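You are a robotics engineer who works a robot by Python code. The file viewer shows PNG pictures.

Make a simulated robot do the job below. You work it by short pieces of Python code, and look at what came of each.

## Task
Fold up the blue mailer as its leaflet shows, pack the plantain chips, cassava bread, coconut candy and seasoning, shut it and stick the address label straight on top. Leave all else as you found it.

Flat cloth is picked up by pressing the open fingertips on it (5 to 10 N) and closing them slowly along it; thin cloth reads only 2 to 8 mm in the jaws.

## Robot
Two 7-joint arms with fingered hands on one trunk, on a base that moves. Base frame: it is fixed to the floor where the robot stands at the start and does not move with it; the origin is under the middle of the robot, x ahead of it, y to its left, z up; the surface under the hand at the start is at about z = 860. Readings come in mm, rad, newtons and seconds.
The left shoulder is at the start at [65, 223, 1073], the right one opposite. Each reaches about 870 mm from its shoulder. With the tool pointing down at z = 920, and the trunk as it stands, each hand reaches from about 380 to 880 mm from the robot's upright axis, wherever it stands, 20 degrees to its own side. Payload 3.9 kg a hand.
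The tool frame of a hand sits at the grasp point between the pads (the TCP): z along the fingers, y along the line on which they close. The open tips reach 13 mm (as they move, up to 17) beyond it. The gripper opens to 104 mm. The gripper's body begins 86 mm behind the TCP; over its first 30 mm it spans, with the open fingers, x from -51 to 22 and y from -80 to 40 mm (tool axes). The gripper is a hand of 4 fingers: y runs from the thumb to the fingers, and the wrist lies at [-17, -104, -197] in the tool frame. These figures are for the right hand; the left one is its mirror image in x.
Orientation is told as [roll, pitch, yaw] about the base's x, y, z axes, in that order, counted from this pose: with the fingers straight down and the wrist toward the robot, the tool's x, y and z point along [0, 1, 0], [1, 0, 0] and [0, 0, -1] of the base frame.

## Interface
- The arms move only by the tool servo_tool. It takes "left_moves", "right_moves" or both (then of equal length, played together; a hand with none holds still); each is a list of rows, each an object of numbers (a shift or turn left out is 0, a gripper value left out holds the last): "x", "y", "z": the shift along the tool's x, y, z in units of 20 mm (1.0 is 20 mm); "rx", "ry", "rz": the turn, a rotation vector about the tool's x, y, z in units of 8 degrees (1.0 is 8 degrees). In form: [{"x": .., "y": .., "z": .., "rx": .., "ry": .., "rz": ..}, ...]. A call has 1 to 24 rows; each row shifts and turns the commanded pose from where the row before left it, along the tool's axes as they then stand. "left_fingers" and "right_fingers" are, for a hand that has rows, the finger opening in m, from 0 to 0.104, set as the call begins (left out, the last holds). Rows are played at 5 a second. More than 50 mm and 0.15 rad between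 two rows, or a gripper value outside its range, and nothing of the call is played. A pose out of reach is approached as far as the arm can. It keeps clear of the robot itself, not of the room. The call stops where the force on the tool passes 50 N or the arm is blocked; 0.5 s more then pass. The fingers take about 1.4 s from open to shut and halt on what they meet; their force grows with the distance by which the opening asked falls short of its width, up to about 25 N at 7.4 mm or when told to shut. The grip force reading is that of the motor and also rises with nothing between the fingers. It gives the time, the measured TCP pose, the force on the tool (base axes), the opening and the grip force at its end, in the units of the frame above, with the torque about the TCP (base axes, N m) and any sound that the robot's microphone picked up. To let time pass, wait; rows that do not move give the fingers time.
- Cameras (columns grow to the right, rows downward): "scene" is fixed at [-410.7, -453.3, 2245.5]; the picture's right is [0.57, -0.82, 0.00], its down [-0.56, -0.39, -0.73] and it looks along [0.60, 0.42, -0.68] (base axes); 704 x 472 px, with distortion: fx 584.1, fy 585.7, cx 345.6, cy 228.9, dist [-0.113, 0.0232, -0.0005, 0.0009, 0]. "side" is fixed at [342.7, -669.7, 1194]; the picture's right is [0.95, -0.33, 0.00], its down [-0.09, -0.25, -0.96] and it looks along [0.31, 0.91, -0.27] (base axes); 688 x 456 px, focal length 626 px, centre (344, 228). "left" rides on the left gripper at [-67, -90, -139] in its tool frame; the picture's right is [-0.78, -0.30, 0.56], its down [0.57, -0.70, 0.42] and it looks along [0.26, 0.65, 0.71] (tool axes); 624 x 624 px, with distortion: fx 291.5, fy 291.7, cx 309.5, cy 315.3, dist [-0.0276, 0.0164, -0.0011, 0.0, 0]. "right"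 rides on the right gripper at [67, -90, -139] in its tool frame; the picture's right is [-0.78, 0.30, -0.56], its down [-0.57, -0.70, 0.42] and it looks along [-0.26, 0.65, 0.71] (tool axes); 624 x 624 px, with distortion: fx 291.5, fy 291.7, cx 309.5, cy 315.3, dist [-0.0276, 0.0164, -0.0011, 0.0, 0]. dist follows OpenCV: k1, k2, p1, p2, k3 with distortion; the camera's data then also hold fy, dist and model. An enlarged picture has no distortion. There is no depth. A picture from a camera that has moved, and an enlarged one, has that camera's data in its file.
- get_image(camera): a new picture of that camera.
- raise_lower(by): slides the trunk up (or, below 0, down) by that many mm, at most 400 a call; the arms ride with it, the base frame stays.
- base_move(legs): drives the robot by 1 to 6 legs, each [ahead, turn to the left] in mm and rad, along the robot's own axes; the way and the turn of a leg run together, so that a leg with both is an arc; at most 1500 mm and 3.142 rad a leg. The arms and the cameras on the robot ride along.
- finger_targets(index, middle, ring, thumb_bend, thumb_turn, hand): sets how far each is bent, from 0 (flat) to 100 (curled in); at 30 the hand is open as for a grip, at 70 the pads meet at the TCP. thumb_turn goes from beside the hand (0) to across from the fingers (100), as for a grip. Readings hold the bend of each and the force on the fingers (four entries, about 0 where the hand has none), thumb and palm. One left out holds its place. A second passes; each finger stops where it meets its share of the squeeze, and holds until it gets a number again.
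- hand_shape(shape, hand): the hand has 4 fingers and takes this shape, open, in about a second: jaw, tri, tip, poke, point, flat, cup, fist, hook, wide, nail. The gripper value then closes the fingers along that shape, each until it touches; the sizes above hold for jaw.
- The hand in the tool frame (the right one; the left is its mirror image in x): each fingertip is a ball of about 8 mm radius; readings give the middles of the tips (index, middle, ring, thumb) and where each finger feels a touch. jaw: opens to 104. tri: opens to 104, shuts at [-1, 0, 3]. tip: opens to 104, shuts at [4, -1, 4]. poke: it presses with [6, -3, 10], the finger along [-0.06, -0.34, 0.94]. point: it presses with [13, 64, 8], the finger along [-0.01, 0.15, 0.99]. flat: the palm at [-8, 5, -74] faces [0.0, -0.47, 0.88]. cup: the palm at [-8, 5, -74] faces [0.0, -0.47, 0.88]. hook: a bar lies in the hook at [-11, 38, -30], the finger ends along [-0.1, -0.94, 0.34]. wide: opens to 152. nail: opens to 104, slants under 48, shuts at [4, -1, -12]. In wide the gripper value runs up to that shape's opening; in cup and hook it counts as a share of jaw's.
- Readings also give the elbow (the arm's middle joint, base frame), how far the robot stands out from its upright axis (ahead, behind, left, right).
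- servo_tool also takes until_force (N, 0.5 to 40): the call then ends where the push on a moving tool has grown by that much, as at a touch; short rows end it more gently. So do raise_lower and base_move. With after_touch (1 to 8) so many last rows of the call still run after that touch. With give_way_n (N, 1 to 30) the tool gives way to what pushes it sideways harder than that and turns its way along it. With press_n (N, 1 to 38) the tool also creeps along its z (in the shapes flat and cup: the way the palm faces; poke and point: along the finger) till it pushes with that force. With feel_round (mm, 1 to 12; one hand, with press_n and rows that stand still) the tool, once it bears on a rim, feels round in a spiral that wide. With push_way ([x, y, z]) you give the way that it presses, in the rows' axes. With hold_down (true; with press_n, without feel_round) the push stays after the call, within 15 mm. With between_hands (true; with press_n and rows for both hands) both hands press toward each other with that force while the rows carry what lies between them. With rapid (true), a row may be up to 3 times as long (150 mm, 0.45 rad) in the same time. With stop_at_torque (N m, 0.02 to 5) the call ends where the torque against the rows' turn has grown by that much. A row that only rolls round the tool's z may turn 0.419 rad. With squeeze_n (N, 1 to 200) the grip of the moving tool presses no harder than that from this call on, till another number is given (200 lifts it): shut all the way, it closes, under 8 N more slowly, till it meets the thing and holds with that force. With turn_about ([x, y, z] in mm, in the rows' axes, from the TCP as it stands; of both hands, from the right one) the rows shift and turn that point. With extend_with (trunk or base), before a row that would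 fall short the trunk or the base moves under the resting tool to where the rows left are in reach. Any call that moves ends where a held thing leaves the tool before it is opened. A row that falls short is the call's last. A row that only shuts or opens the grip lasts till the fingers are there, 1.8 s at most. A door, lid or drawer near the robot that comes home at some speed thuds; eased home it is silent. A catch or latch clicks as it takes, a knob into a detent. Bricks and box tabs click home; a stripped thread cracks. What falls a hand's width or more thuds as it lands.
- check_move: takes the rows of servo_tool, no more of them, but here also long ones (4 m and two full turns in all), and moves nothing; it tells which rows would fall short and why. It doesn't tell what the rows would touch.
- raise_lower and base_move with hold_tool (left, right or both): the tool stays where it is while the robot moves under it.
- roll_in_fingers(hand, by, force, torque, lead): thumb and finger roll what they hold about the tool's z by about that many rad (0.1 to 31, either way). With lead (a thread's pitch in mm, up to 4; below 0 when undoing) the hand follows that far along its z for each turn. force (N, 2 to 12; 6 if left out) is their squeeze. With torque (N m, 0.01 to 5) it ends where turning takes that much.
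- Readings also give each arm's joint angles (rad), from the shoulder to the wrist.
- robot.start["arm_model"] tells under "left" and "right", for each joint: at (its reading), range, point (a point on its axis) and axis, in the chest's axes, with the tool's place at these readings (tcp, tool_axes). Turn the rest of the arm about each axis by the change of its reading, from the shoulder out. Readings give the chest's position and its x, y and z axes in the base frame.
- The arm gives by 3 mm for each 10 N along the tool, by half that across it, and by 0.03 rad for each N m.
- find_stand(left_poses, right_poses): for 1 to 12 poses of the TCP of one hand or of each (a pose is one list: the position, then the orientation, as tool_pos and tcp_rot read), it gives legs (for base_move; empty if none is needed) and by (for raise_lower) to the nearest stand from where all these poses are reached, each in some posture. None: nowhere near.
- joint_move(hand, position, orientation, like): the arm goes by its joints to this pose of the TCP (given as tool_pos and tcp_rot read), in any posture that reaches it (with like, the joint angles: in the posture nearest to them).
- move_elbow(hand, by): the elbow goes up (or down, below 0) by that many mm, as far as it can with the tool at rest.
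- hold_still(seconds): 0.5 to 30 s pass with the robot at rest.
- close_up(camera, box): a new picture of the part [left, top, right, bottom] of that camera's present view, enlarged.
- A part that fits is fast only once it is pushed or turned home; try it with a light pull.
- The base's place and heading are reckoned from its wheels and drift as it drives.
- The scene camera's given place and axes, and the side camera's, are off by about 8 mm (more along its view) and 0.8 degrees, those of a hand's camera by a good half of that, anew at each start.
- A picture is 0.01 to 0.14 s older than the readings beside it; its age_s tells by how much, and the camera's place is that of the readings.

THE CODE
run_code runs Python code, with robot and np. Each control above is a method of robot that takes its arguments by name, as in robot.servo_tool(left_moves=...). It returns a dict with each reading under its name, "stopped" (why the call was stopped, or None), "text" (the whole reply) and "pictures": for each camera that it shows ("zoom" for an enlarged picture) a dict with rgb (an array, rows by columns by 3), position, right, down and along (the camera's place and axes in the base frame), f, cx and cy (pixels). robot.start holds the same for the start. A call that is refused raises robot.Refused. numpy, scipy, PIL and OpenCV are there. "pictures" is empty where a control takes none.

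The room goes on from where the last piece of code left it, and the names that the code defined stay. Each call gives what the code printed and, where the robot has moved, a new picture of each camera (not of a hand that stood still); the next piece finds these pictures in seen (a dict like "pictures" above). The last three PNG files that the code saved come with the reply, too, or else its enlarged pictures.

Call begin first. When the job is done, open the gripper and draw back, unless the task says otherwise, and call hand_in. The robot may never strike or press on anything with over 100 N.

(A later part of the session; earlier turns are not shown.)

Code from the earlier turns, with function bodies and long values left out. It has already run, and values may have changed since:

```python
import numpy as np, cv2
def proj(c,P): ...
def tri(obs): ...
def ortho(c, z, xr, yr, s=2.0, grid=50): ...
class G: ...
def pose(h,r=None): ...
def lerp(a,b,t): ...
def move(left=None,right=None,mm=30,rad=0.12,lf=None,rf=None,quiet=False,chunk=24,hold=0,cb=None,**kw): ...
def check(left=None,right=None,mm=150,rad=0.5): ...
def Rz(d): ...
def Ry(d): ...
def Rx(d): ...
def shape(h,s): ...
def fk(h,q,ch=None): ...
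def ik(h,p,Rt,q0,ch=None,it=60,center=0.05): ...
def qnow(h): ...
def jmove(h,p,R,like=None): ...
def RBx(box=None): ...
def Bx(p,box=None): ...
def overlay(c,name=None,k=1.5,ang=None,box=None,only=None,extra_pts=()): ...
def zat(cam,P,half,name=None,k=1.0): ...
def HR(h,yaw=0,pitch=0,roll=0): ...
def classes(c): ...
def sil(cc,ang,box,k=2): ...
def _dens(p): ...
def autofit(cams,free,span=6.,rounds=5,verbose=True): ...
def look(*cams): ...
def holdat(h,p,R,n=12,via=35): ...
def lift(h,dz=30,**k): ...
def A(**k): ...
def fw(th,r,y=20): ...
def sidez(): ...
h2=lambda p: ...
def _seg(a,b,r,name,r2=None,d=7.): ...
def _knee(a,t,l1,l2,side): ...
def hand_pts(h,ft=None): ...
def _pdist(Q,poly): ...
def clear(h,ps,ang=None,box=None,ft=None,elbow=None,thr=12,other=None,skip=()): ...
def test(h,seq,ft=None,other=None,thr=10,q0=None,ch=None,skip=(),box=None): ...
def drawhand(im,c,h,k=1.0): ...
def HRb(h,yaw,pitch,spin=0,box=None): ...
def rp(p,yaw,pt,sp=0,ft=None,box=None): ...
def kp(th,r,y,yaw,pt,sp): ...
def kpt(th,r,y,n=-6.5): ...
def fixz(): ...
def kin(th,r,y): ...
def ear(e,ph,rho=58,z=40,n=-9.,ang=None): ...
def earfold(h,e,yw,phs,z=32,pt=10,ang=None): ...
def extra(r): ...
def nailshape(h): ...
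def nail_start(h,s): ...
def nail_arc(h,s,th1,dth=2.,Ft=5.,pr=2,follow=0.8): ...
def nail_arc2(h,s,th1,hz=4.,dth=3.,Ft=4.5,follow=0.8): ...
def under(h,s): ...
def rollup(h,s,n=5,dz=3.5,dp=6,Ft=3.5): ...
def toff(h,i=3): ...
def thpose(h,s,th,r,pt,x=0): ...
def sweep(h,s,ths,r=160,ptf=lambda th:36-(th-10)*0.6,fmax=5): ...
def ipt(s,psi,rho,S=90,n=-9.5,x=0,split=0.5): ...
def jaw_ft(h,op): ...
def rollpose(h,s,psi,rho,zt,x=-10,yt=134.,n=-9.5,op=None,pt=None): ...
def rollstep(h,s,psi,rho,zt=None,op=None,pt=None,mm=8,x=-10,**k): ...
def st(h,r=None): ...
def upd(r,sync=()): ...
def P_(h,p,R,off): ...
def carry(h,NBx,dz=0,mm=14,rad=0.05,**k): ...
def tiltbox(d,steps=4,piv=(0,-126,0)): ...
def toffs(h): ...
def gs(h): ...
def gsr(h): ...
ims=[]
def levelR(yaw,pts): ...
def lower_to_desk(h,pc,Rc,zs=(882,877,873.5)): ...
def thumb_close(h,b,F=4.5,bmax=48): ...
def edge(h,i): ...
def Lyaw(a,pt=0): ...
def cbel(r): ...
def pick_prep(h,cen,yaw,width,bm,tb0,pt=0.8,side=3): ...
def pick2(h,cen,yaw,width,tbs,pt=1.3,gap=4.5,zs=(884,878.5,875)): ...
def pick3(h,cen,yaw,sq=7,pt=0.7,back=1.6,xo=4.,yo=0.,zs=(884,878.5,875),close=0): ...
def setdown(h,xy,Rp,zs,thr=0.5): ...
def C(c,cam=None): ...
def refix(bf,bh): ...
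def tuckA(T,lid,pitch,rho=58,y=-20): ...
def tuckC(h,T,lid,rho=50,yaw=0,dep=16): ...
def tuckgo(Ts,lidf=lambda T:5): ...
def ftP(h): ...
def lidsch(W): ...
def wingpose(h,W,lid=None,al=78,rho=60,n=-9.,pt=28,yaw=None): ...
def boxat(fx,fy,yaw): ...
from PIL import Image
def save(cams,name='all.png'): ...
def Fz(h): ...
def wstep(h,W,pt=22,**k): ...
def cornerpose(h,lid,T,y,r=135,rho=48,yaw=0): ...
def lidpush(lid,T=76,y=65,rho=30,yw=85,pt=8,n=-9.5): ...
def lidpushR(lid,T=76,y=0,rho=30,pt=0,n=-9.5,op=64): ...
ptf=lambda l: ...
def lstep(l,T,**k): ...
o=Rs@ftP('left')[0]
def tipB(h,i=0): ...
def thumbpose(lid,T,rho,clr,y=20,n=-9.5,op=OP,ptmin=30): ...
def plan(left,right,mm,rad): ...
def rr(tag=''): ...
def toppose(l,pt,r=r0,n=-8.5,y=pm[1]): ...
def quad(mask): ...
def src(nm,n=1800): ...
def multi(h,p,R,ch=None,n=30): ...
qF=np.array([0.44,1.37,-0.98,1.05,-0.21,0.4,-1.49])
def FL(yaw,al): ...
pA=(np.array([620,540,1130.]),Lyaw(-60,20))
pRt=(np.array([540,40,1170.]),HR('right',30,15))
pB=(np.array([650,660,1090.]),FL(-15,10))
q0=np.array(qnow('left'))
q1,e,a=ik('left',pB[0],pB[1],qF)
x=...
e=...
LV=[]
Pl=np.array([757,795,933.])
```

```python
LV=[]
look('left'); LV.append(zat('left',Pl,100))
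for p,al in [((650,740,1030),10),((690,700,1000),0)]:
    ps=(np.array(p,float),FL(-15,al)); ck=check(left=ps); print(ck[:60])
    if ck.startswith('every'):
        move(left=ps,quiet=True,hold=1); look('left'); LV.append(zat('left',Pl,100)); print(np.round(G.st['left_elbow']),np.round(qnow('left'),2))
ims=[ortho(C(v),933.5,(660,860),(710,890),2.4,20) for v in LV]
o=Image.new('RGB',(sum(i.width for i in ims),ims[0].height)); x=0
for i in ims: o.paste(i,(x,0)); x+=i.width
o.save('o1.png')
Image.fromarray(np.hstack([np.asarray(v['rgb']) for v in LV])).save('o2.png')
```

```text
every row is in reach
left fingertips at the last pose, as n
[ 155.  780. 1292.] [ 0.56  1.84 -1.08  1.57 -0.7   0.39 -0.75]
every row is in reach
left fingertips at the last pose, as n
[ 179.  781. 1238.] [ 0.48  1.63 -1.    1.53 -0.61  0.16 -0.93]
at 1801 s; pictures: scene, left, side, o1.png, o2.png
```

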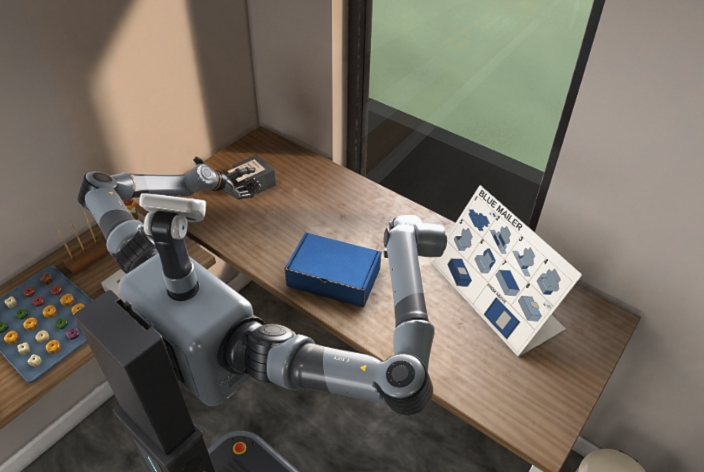

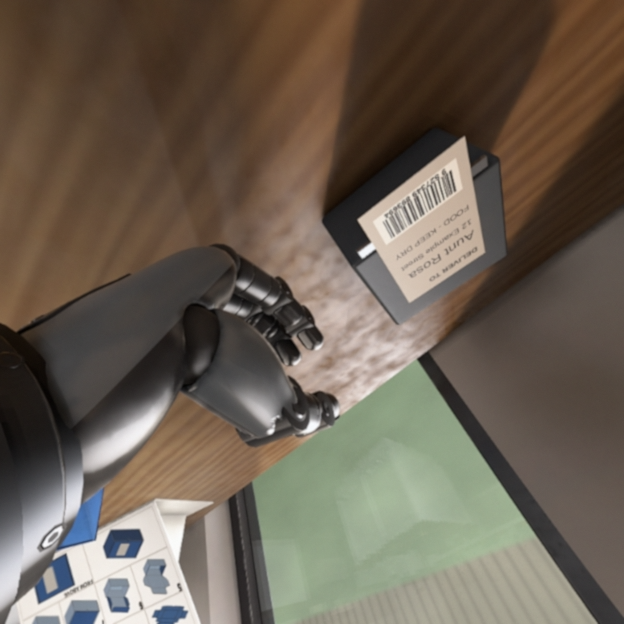

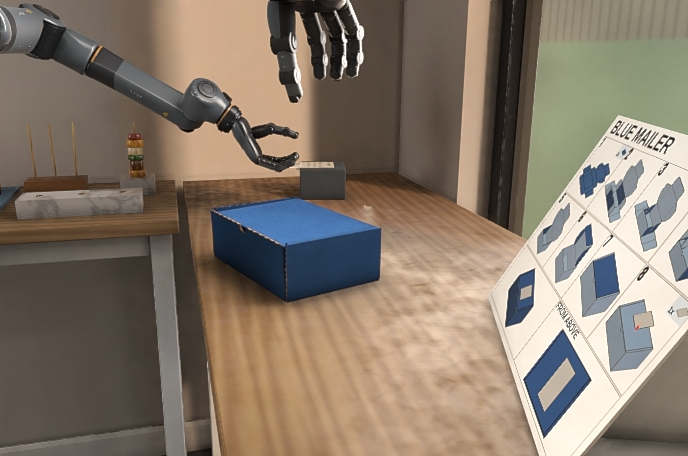

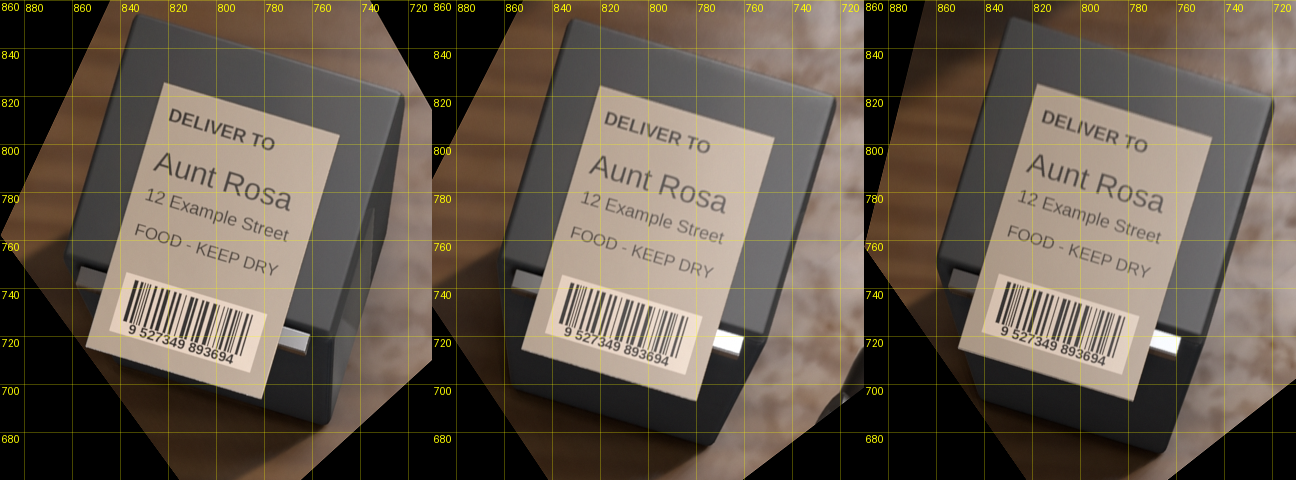

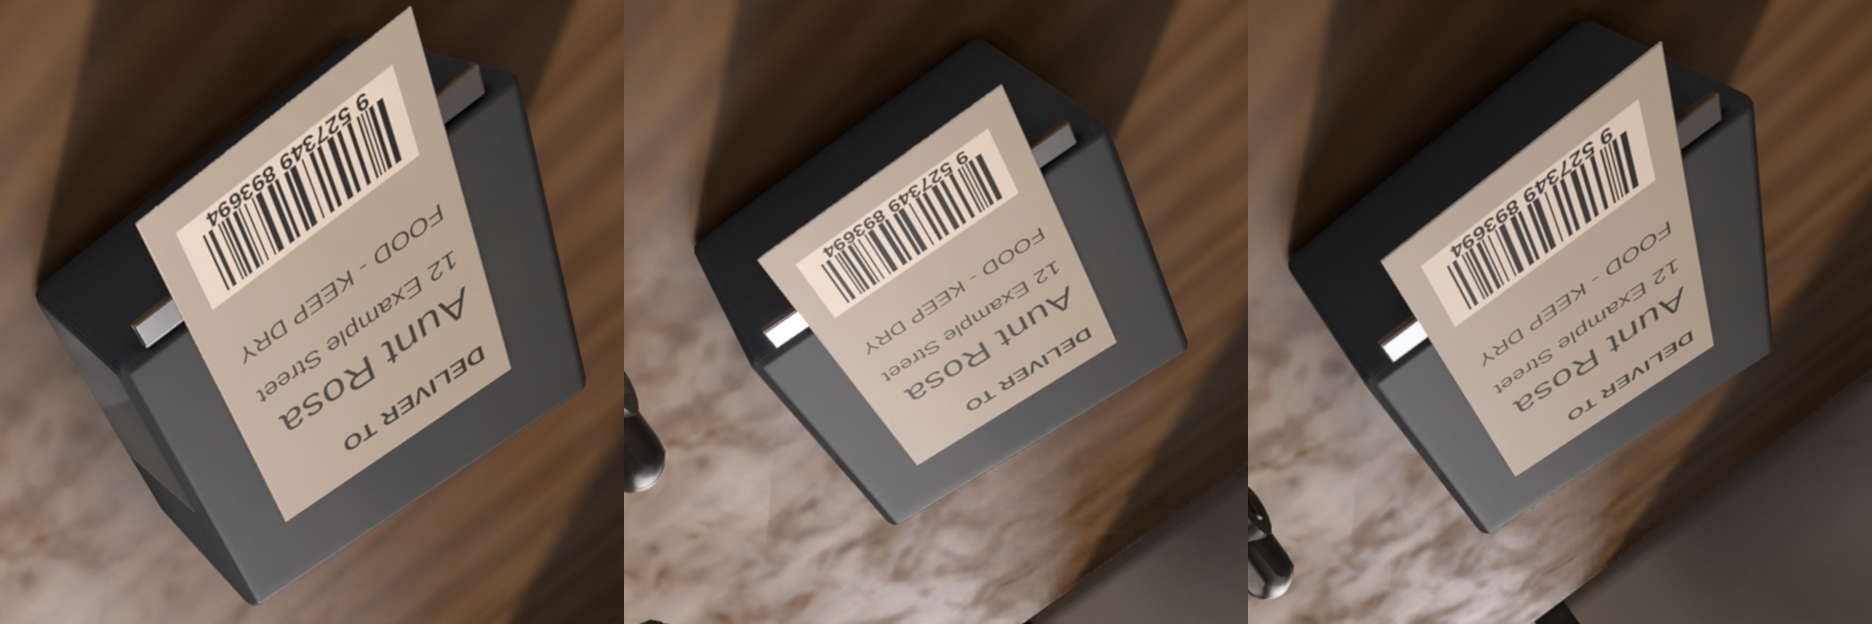

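```python
pts={'nl':[(411,6),(378,85),(413,41)],'nr':[(136,224),(134,259),(133,261)],'fr':[(286,521),(293,465),(267,476)],'fl':[(511,368),(492,342),(466,345)],'bR':[(133,327),(140,327),(133,343)],'bL':[(477,65),(445,124),(469,93)]}
LP={}
for k,uv in pts.items():
    X,res=tri([(C(v),u) for v,u in zip(LV,uv)]); LP[k]=X; print(k,np.round(X,1),res)
ul=(LP['fr']+LP['fl']-LP['nr']-LP['nl'])/2; print('len',np.linalg.norm(ul),np.degrees(np.arctan2(ul[1],ul[0])),'w',np.linalg.norm(LP['nl']-LP['nr']),np.linalg.norm(LP['fl']-LP['fr']))
ul[2]=0; ul/=np.linalg.norm(ul); N0=(LP['nr']+LP['nl'])/2
print(N0,[(LP[k]-N0)@ul for k in ('bR','bL')])
zd=zat('side',N0+ul*20,70,'d'); print(np.round(np.array(G.st['left_fingertips']),1))
nm,P,r=hand_pts('left',jaw_ft('left',0))
for n_,p_,r_ in zip(nm,P,r):
    if n_.startswith(('mid','th')): print(n_,np.round(p_),round(r_),end='; ')
```

```text
nl [715.4 852.8 933.6] [1.6, 0.3, 1.7]
nr [692.4 780.1 935.3] [1.3, 0.8, 1.8]
fr [800.6 747.7 935.7] [1.6, 0.7, 2.0]
fl [823.1 819.8 935.2] [1.7, 0.7, 1.9]
bR [714.  761.8 930.8] [1.2, 1.1, 1.8]
bL [742.1 857.  932.7] [1.6, 0.1, 1.7]
len 112.78093761604218 -16.85670645675069 w 76.34873306322521 75.57233866518804
[703.9104156  816.46388514 934.46558173] [np.float64(25.506535243160453), np.float64(24.797807437531272)]
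[[ -8.8  22.9   4.3]
 [ 10.6  22.8   3.5]
 [ 30.9  23.2   1.2]
 [  0.7 -23.4   2.6]]
midP [ 11.  36. -78.] 10; midP [ 11.  36. -71.] 10; midP [ 11.  36. -63.] 10; midP [ 11.  36. -56.] 10; midP [ 11.  35. -48.] 9; midP [ 11.  35. -41.] 9; midP [ 11.  35. -33.] 9; midM [ 11.  35. -33.] 9; midM [ 11.  32. -25.] 9; midM [ 11.  29. -18.] 8; midM [ 11.  25. -10.] 8; midD [ 11.  25. -10.] 8; midD [11. 18. -4.] 8; midTip [11. 12.  3.] 8; thP [-15. -32. -92.] 15; thP [-14. -30. -85.] 14; thP [-13. -29. -77.] 14; thP [-11. -27. -70.] 13; thP [-10. -26. -63.] 13; thP [ -9. -24. -55.] 12; thM [ -9. -24. -55.] 10; thM [ -8. -23. -48.] 10; thM [ -7. -21. -40.] 10; thM [ -5. -19. -32.] 9; thM [ -4. -18. -24.] 9; thD [ -4. -18. -24.] 8; thD [ -3. -16. -17.] 8; thD [ -2. -15. -11.] 8; thD [ -1. -13.  -4.] 8; thTip [  0. -12.   3.] 8;
at 1801 s; pictures: d.png
```

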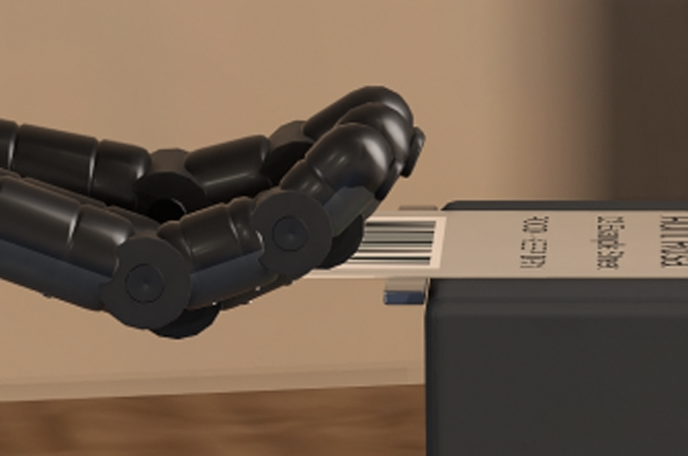

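```python
yl=-16.6; ul=Rz(yl)@np.array([1.,0,0]); N0=np.array([704.,816.3,934.5]); RG=FL(yl,0)
pth=[(np.array([655,760,985.]),RG),(N0-38*ul+[0,0,15],RG),(N0-22*ul,RG)]
test('left',[(p,A(),'p') for p in pth+[(N0+7*ul,RG)]],ft=jaw_ft('left',29),thr=70,skip=('label','disp'))
ck=check(left=pth+[(N0+7*ul,RG)]); print(ck[:200]); assert ck.startswith('every')
move(left=pth[:2],mm=20,quiet=True); move(left=pth[2],mm=8,hold=2)
zd=zat('side',N0,70,'d'); look('left'); zl=zat('left',N0,60,'l1')
```

```text
p m0.98(j2) 
p m1.09(j4) desk/ringM:36 desk/ringP:36 desk/midP:38 skew1/fore:50 skew1/wrist:55
p m0.99(j4) desk/ringM:21 desk/ringP:21 desk/midP:23 skew1/fore:53 skew1/wrist:66
p m0.88(j4) desk/ringM:21 desk/ringP:21 desk/midP:23 skew1/fore:69
every row is in reach
left fingertips at the last pose, as now bent (base frame): [[717.0, 822.0, 911.0], [711.0, 803.0, 911.0], [703.0, 784.0, 911.0], [714.0, 813.0, 958.0]]
L p=[683.1, 822.4, 932.5] err=[0.2, -0.2, -2.0] rerr=0.3 F=[-0.7, 0.6, 0.4] w=29.4 ff=[0.0, 0.0, 0.1, 0.0, 0.0, 0.0] elb=[174.0, 769.0, 1150.0]
at 1804 s; pictures: scene, left, side, d.png, l1.png
```

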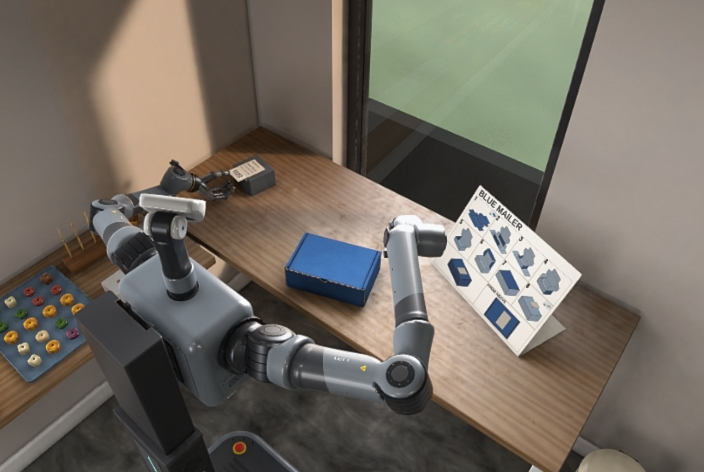

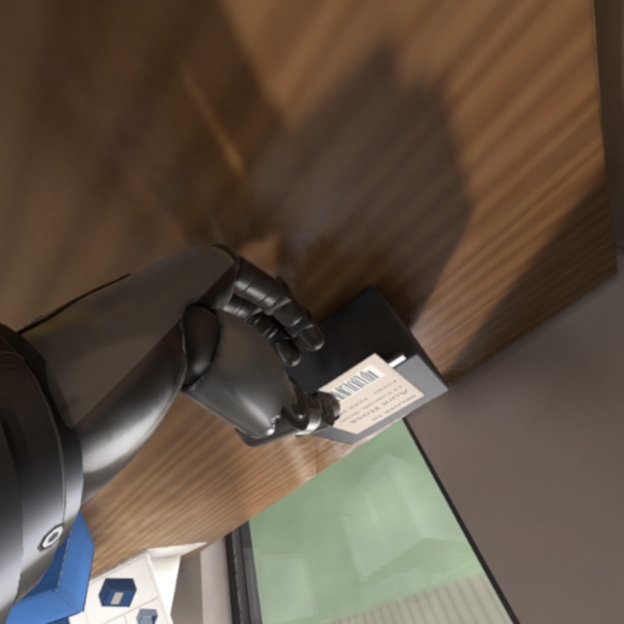

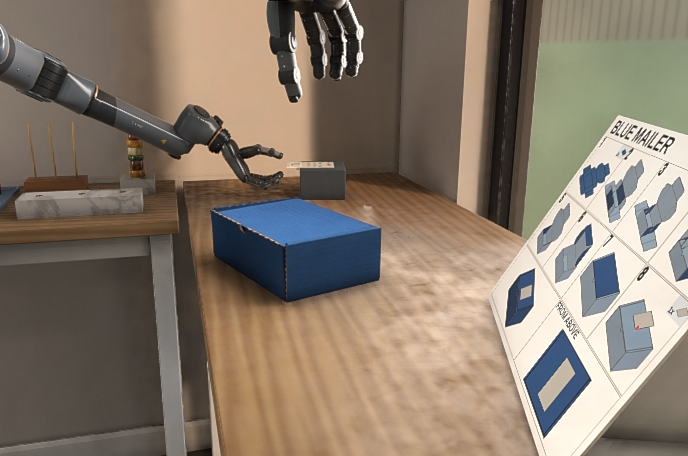

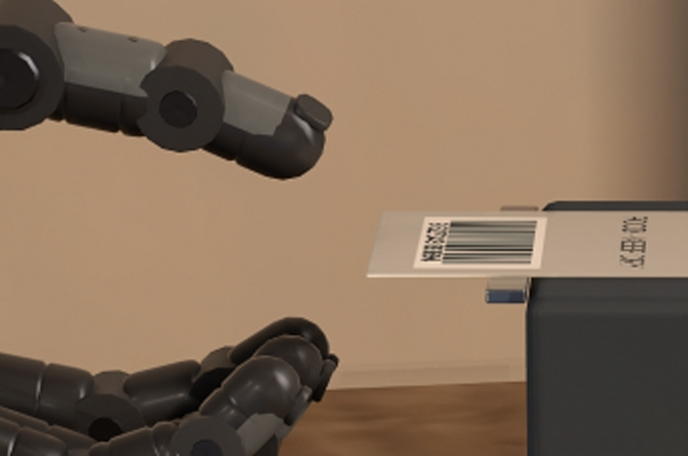

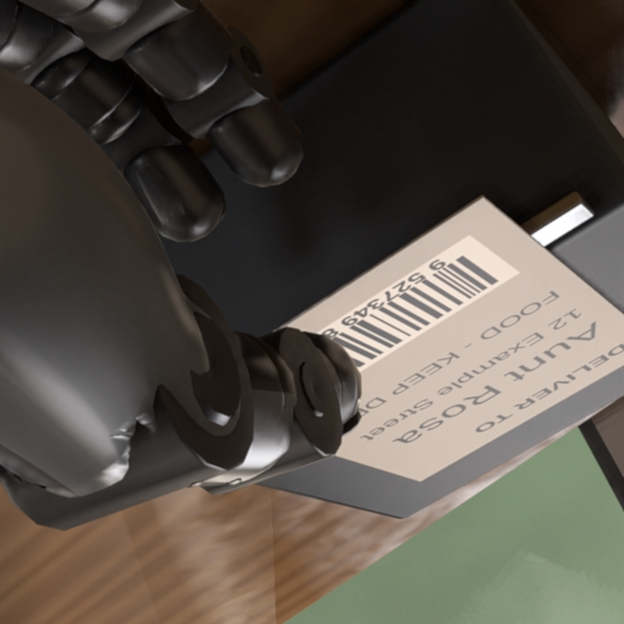

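```python
pg=N0+8*ul+[0,0,1.7]
move(left=(N0-22*ul+[0,0,1.7],RG),quiet=True)
r=move(left=(pg,RG),mm=4,until_force=2.5,hold=1); 
z1=zat('side',N0,70,'d')
assert not r['stopped']
r=move(left=(G.cmd['left'][0],None),lf=0,hold=6,squeeze_n=12)
z2=zat('side',N0+ul*30,90,'c'); print(G.st['left_fingertips'])
```

```text
L p=[710.1, 814.2, 935.5] err=[-1.6, 0.2, -0.7] rerr=0.2 F=[0.1, -0.4, 0.3] w=29.4 ff=[0.0, 0.1, 0.1, 0.0, 0.0, 0.0] elb=[203.0, 762.0, 1146.0]
L p=[709.8, 814.4, 935.6] err=[-1.9, 0.4, -0.6] rerr=0.2 F=[-0.9, 0.3, 0.7] w=0.1 ff=[6.8, 3.8, 0.6, 0.0, 11.3, 0.0] elb=[202.0, 757.0, 1145.0]
[[-6.4, 4.2, 3.8], [11.1, 4.2, 4.0], [30.4, 2.7, 0.0], [-0.3, -8.0, 3.1]]
at 1810 s; pictures: scene, left, side, d.png, c.png
```

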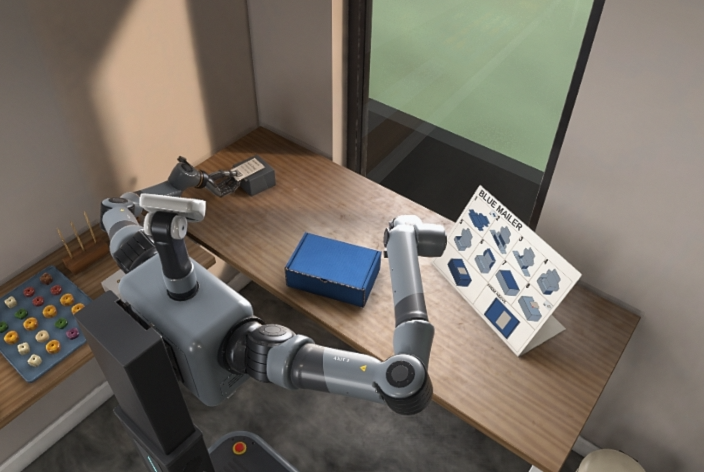

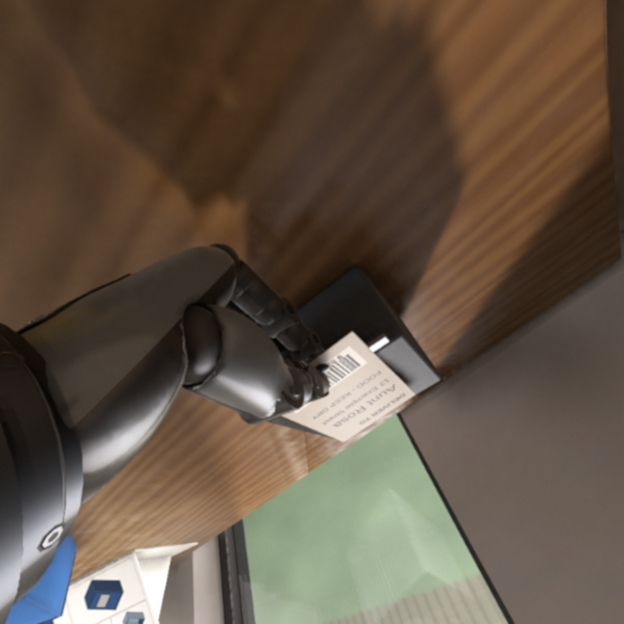

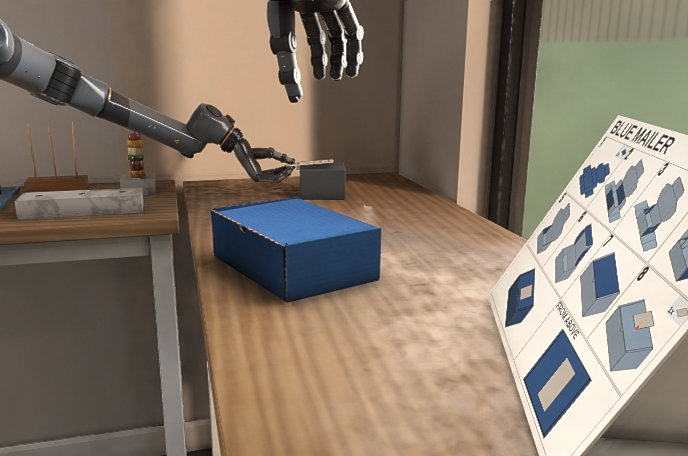

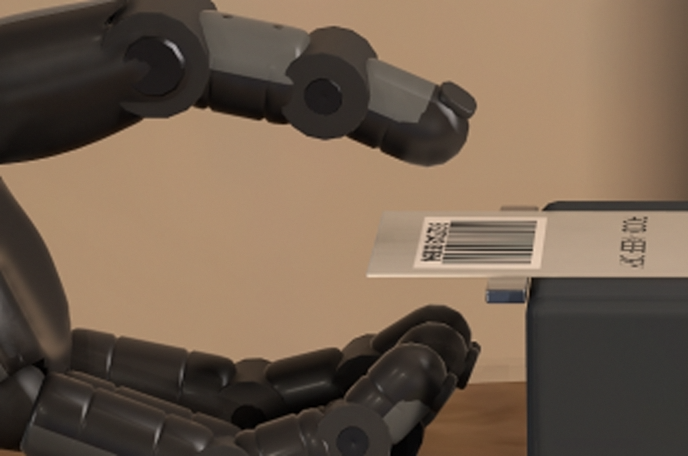

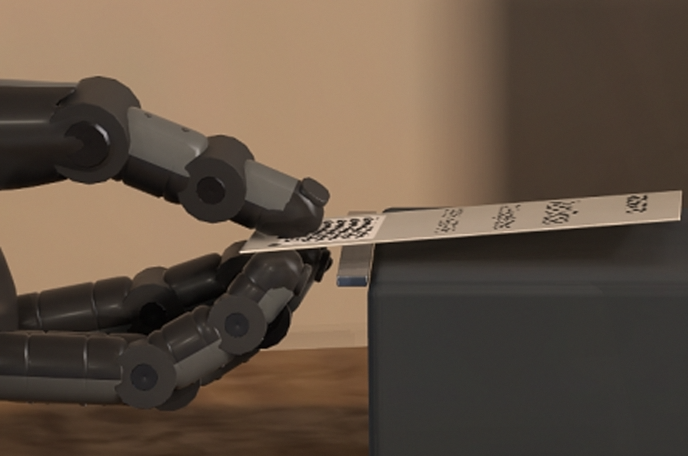

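```python
move(left=(G.cmd['left'][0]+[0,0,15]-6*ul,None),mm=4)
z2=zat('side',N0+ul*30,90,'c')
by=G.box['yaw']
pth=[(np.array([680,780,1000.]),FL(-16.6,5)),(np.array([620,560,1040.]),FL(-8,15)),(Bx((-45,60,190)),FL(8,22)),(Bx((-42,-18.5,175)),FL(by,25))]
low=(Bx((-38,-18.5,122)),FL(by,27))
ck=check(left=pth+[low]); print(ck[:300])
test('left',[(p,A(),'p') for p in pth+[low]],ft=jaw_ft('left',0),thr=40,other=G.cmd['right'],skip=('label',))
```

```text
L p=[705.3, 816.5, 949.6] err=[-0.6, 0.8, -1.6] rerr=0.3 F=[-0.2, -0.5, -0.2] w=0.1 ff=[6.8, 3.8, 0.6, 0.0, 11.3, 0.0] elb=[197.0, 765.0, 1157.0]
every row is in reach
left fingertips at the last pose, as now bent (base frame): [[543.0, 251.0, 976.0], [548.0, 234.0, 976.0], [550.0, 215.0, 979.0], [550.0, 246.0, 988.0]]
p m0.96(j2) 
p m0.56(j4) 
p m0.49(j4) 
p m0.69(j6) 
p m0.73(j6) F/ringM:11 F/ringP:11 F/midP:12 T/ringM:13 lid/midM:13 lid/ringD:13 lid/ringM:13 T/midM:14 T/ringP:15
at 1811 s; pictures: scene, left, side, c.png
```

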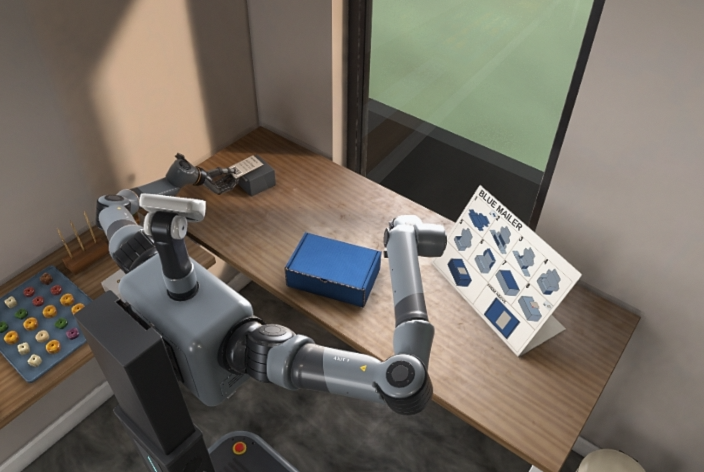

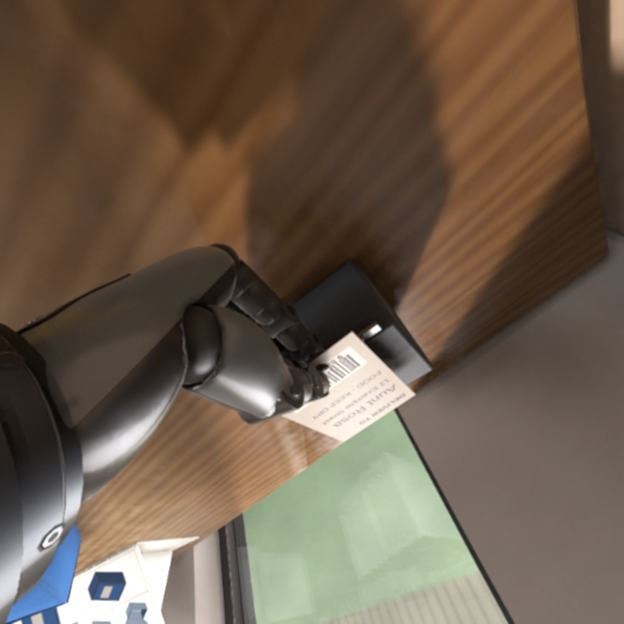

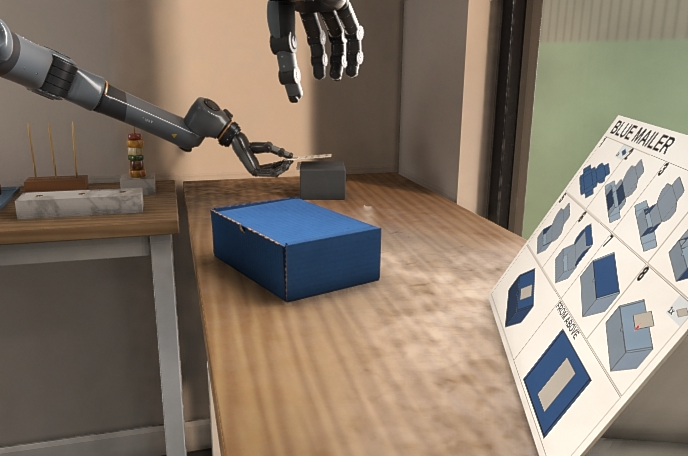

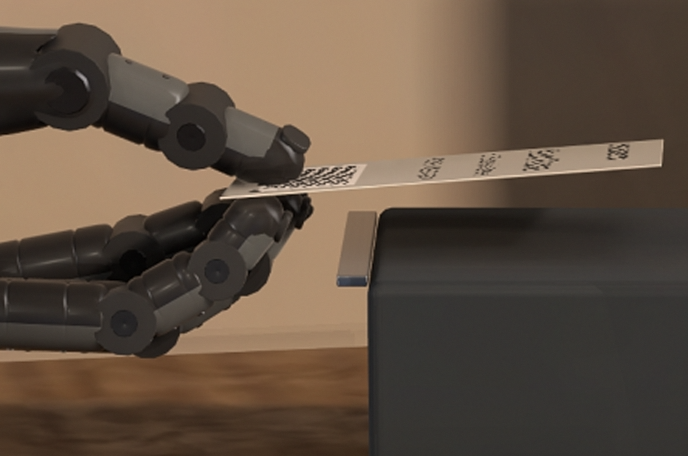

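```python
move(left=pth,mm=16,rad=0.06,hold=2)
print(np.round(qnow('left'),2),G.st['chest position'])
look('left','right')
Pc=Bx((0,-18,140))
zs=zat('scene',Pc,200,'c'); zd=zat('side',Pc,170,'d'); zl=zat('left',Pc,150,'l1')
```

```text
L p=[540.9, 242.2, 1034.3] err=[1.0, -0.6, -0.7] rerr=0.3 F=[-0.1, 0.2, -0.2] w=0.1 ff=[6.8, 3.7, 0.9, 0.0, 11.3, 0.1] elb=[393.0, 532.0, 1204.0]
[ 1.32  0.56 -1.1   1.68 -2.2   1.74  1.62] [-2.8, 286.8, 1228.8]
at 1820 s; pictures: scene, left, side, c.png, d.png, l1.png
```

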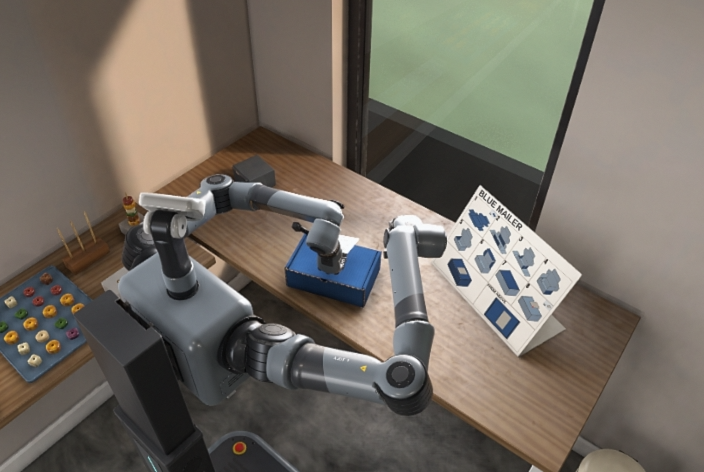

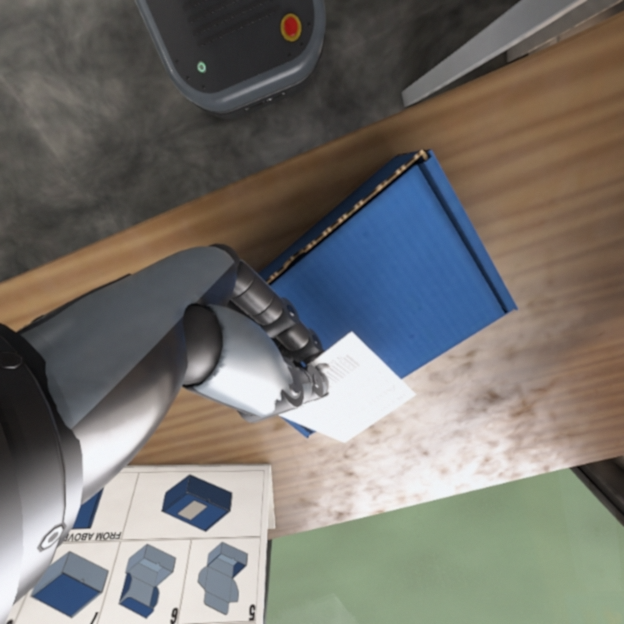

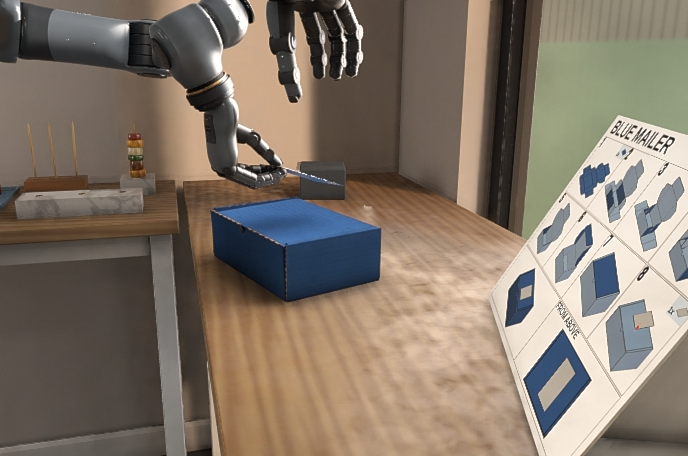

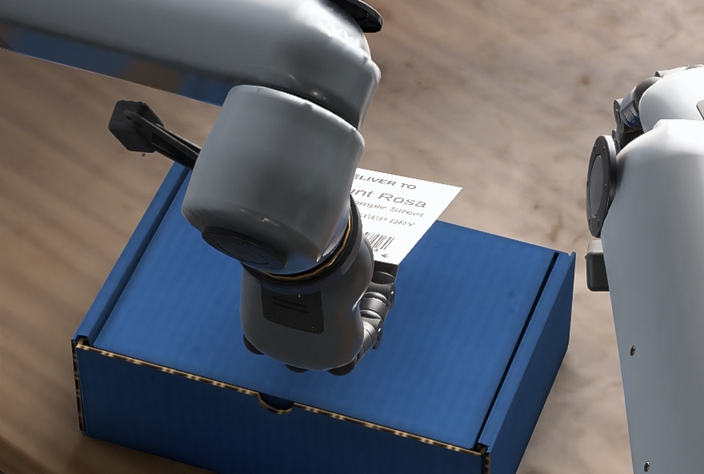

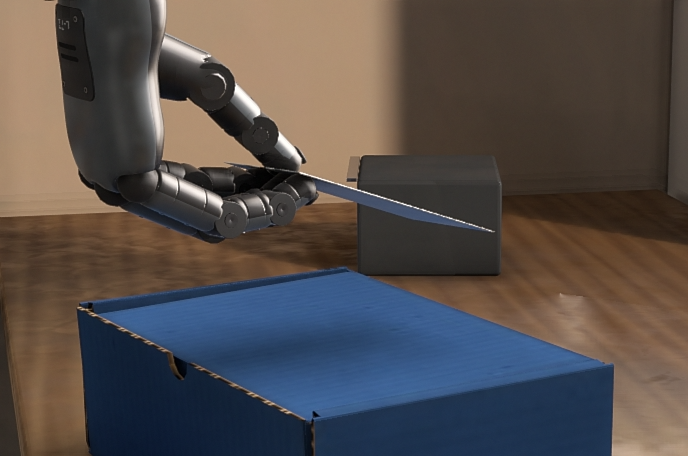

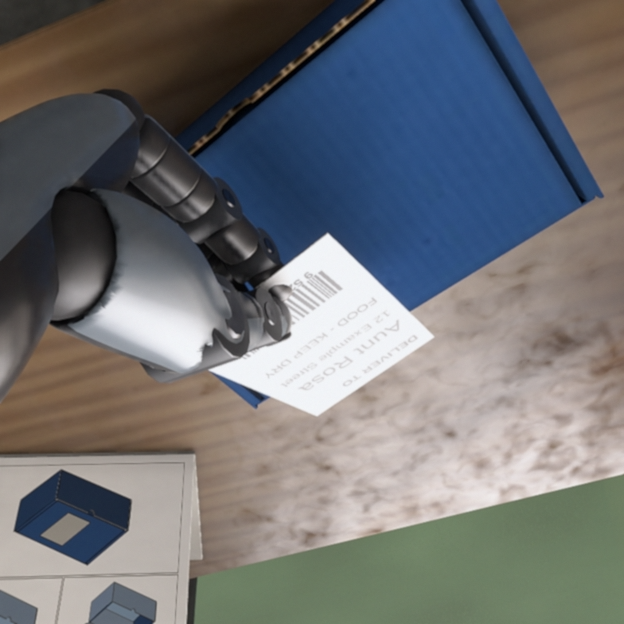

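```python
shape('right','point')
RP=HR('right',62,10); oR=RP@ftP('right')[0]
pr=(Bx((45,-110,175))-oR,RP)
test('right',[(lerp(G.cmd['right'],pr,t),A(),str(t)) for t in (.3,.6,1)],ft=ftP('right'),thr=50,other=(*G.cmd['left'],jaw_ft('left',0)))
ck=check(right=pr); print(ck[:100]); assert ck.startswith('every')
move(right=pr,quiet=True,hold=1)
look('left','right')
zr=zat('right',Pc,150,'l2'); zs=zat('scene',Pc,200,'c'); zl=zat('left',Pc,150,'l1')
```

```text
0.3 m0.59(j4) 
0.6 m0.81(j6) 
1 m0.69(j6) 
every row is in reach
right fingertips at the last pose, as now bent (base frame): [[651.0, 181.0, 1
at 1824 s; pictures: scene, right, side, l2.png, c.png, l1.png
```

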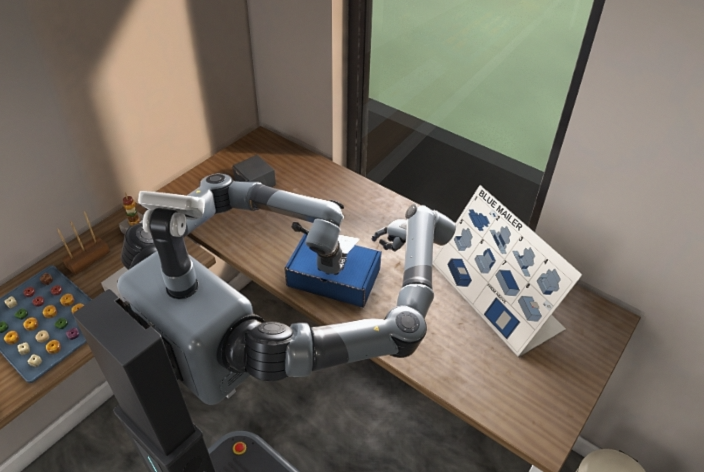

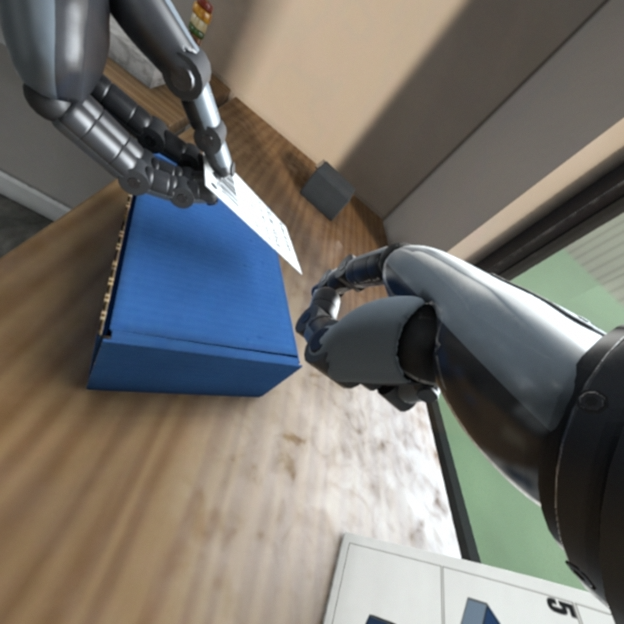

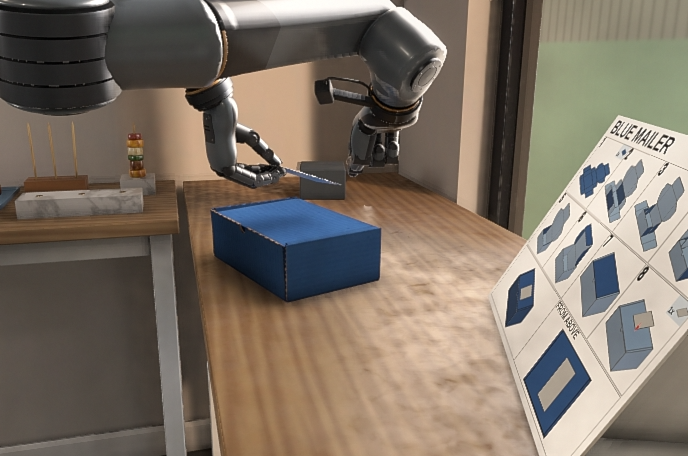

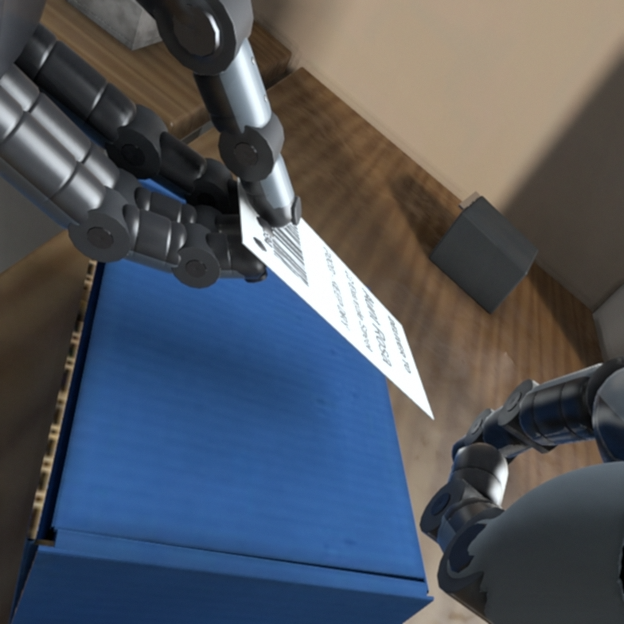

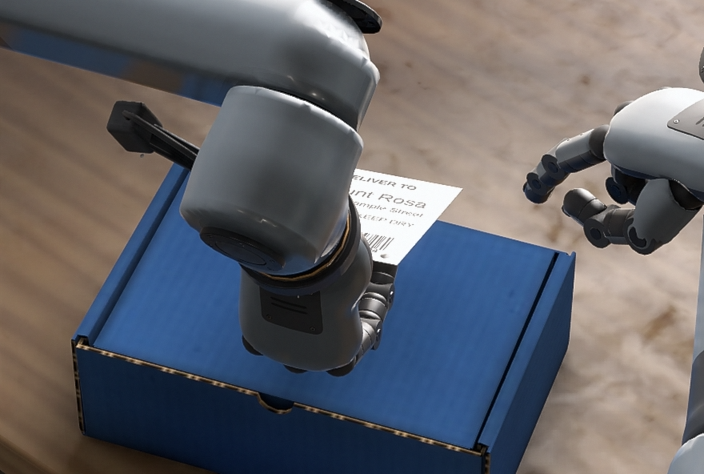

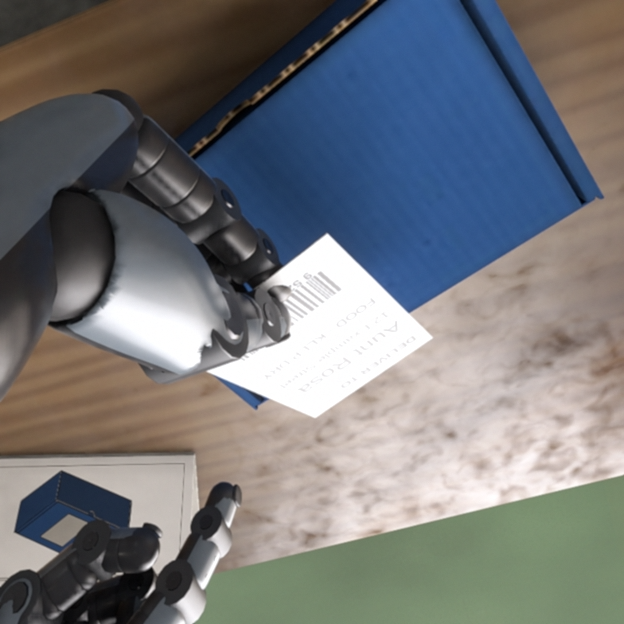

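```python
from scipy.optimize import least_squares
from scipy.spatial.transform import Rotation as Rot
from PIL import ImageDraw
LW,LL=76.,114.
LC={'nl':(-LL/2,LW/2,0),'nr':(-LL/2,-LW/2,0),'fr':(LL/2,-LW/2,0),'fl':(LL/2,LW/2,0)}
def labfit(obs,x0):
    def pz(x): return Bx(x[:3]),RBx()@Rz(x[3])@Ry(x[4])@Rx(x[5])
    def res(x):
        p,R=pz(x); o=[]
        for c,k,uv in obs:
            X=p+R@np.array(LC[k]); cc=C(c); o+=list((proj(cc,X)-uv)*np.linalg.norm(X-cc['position'])/cc['f'])
        return np.array(o)
    s=least_squares(res,x0); print('label',np.round(s.x,1),'res',np.round(s.fun,1)); return pz(s.x),s.x
b0=dict(G.box)
for nm_,cams in [('left',[G.pic['left']|{'cam':'left'},zl]),('right',[G.pic['right']|{'cam':'right'},zr])]:
    G.box=dict(b0); print(nm_); autofit(cams,['x','y','yaw'],span=3)
G.box=dict(b0)
obs=[(zr,'nr',(243,244)),(zr,'fr',(434,420)),(zr,'fl',(401,323)),(zr,'nl',(239,180)),(zl,'nl',(328,233)),(zl,'fl',(433,338)),(zl,'fr',(316,418))]
(Lp,LR),xx=labfit(obs,[5,-18,155,0,20,0])
labfit(obs[:4],xx); labfit(obs+[(zs,'fr',(463,188))],xx)
overlay(G.pic['left']|{'cam':'left'},'o1'); overlay(G.pic['right']|{'cam':'right'},'o2')
```

```text
left
fit {'x': 575.5, 'y': 278.4, 'yaw': 15.7}
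right
fit {'x': 578.5, 'y': 275.4, 'yaw': 14.4}
label [  8.2 -19.6 152.4  -2.5  17.7  -7.7] res [-0.1  3.6  2.6  1.3  1.7  5.8 -2.7 -7.2  0.9 -2.6 -0.  -0.4  1.6  0.9]
label [ 13.3  -4.1 144.1  -4.1  16.   -8.5] res [-0.1  2.8 -0.2 -4.1  0.9  4.5 -0.5 -3.1]
label [  8.1 -20.  152.3  -2.6  17.8  -7.5] res [-0.4  3.8  2.2  1.9  1.7  6.2 -2.4 -7.2  0.8 -2.3 -0.6 -0.2  0.8  0.7
 -1.9 -1.7]
at 1824 s; pictures: o1.png, o2.png
```

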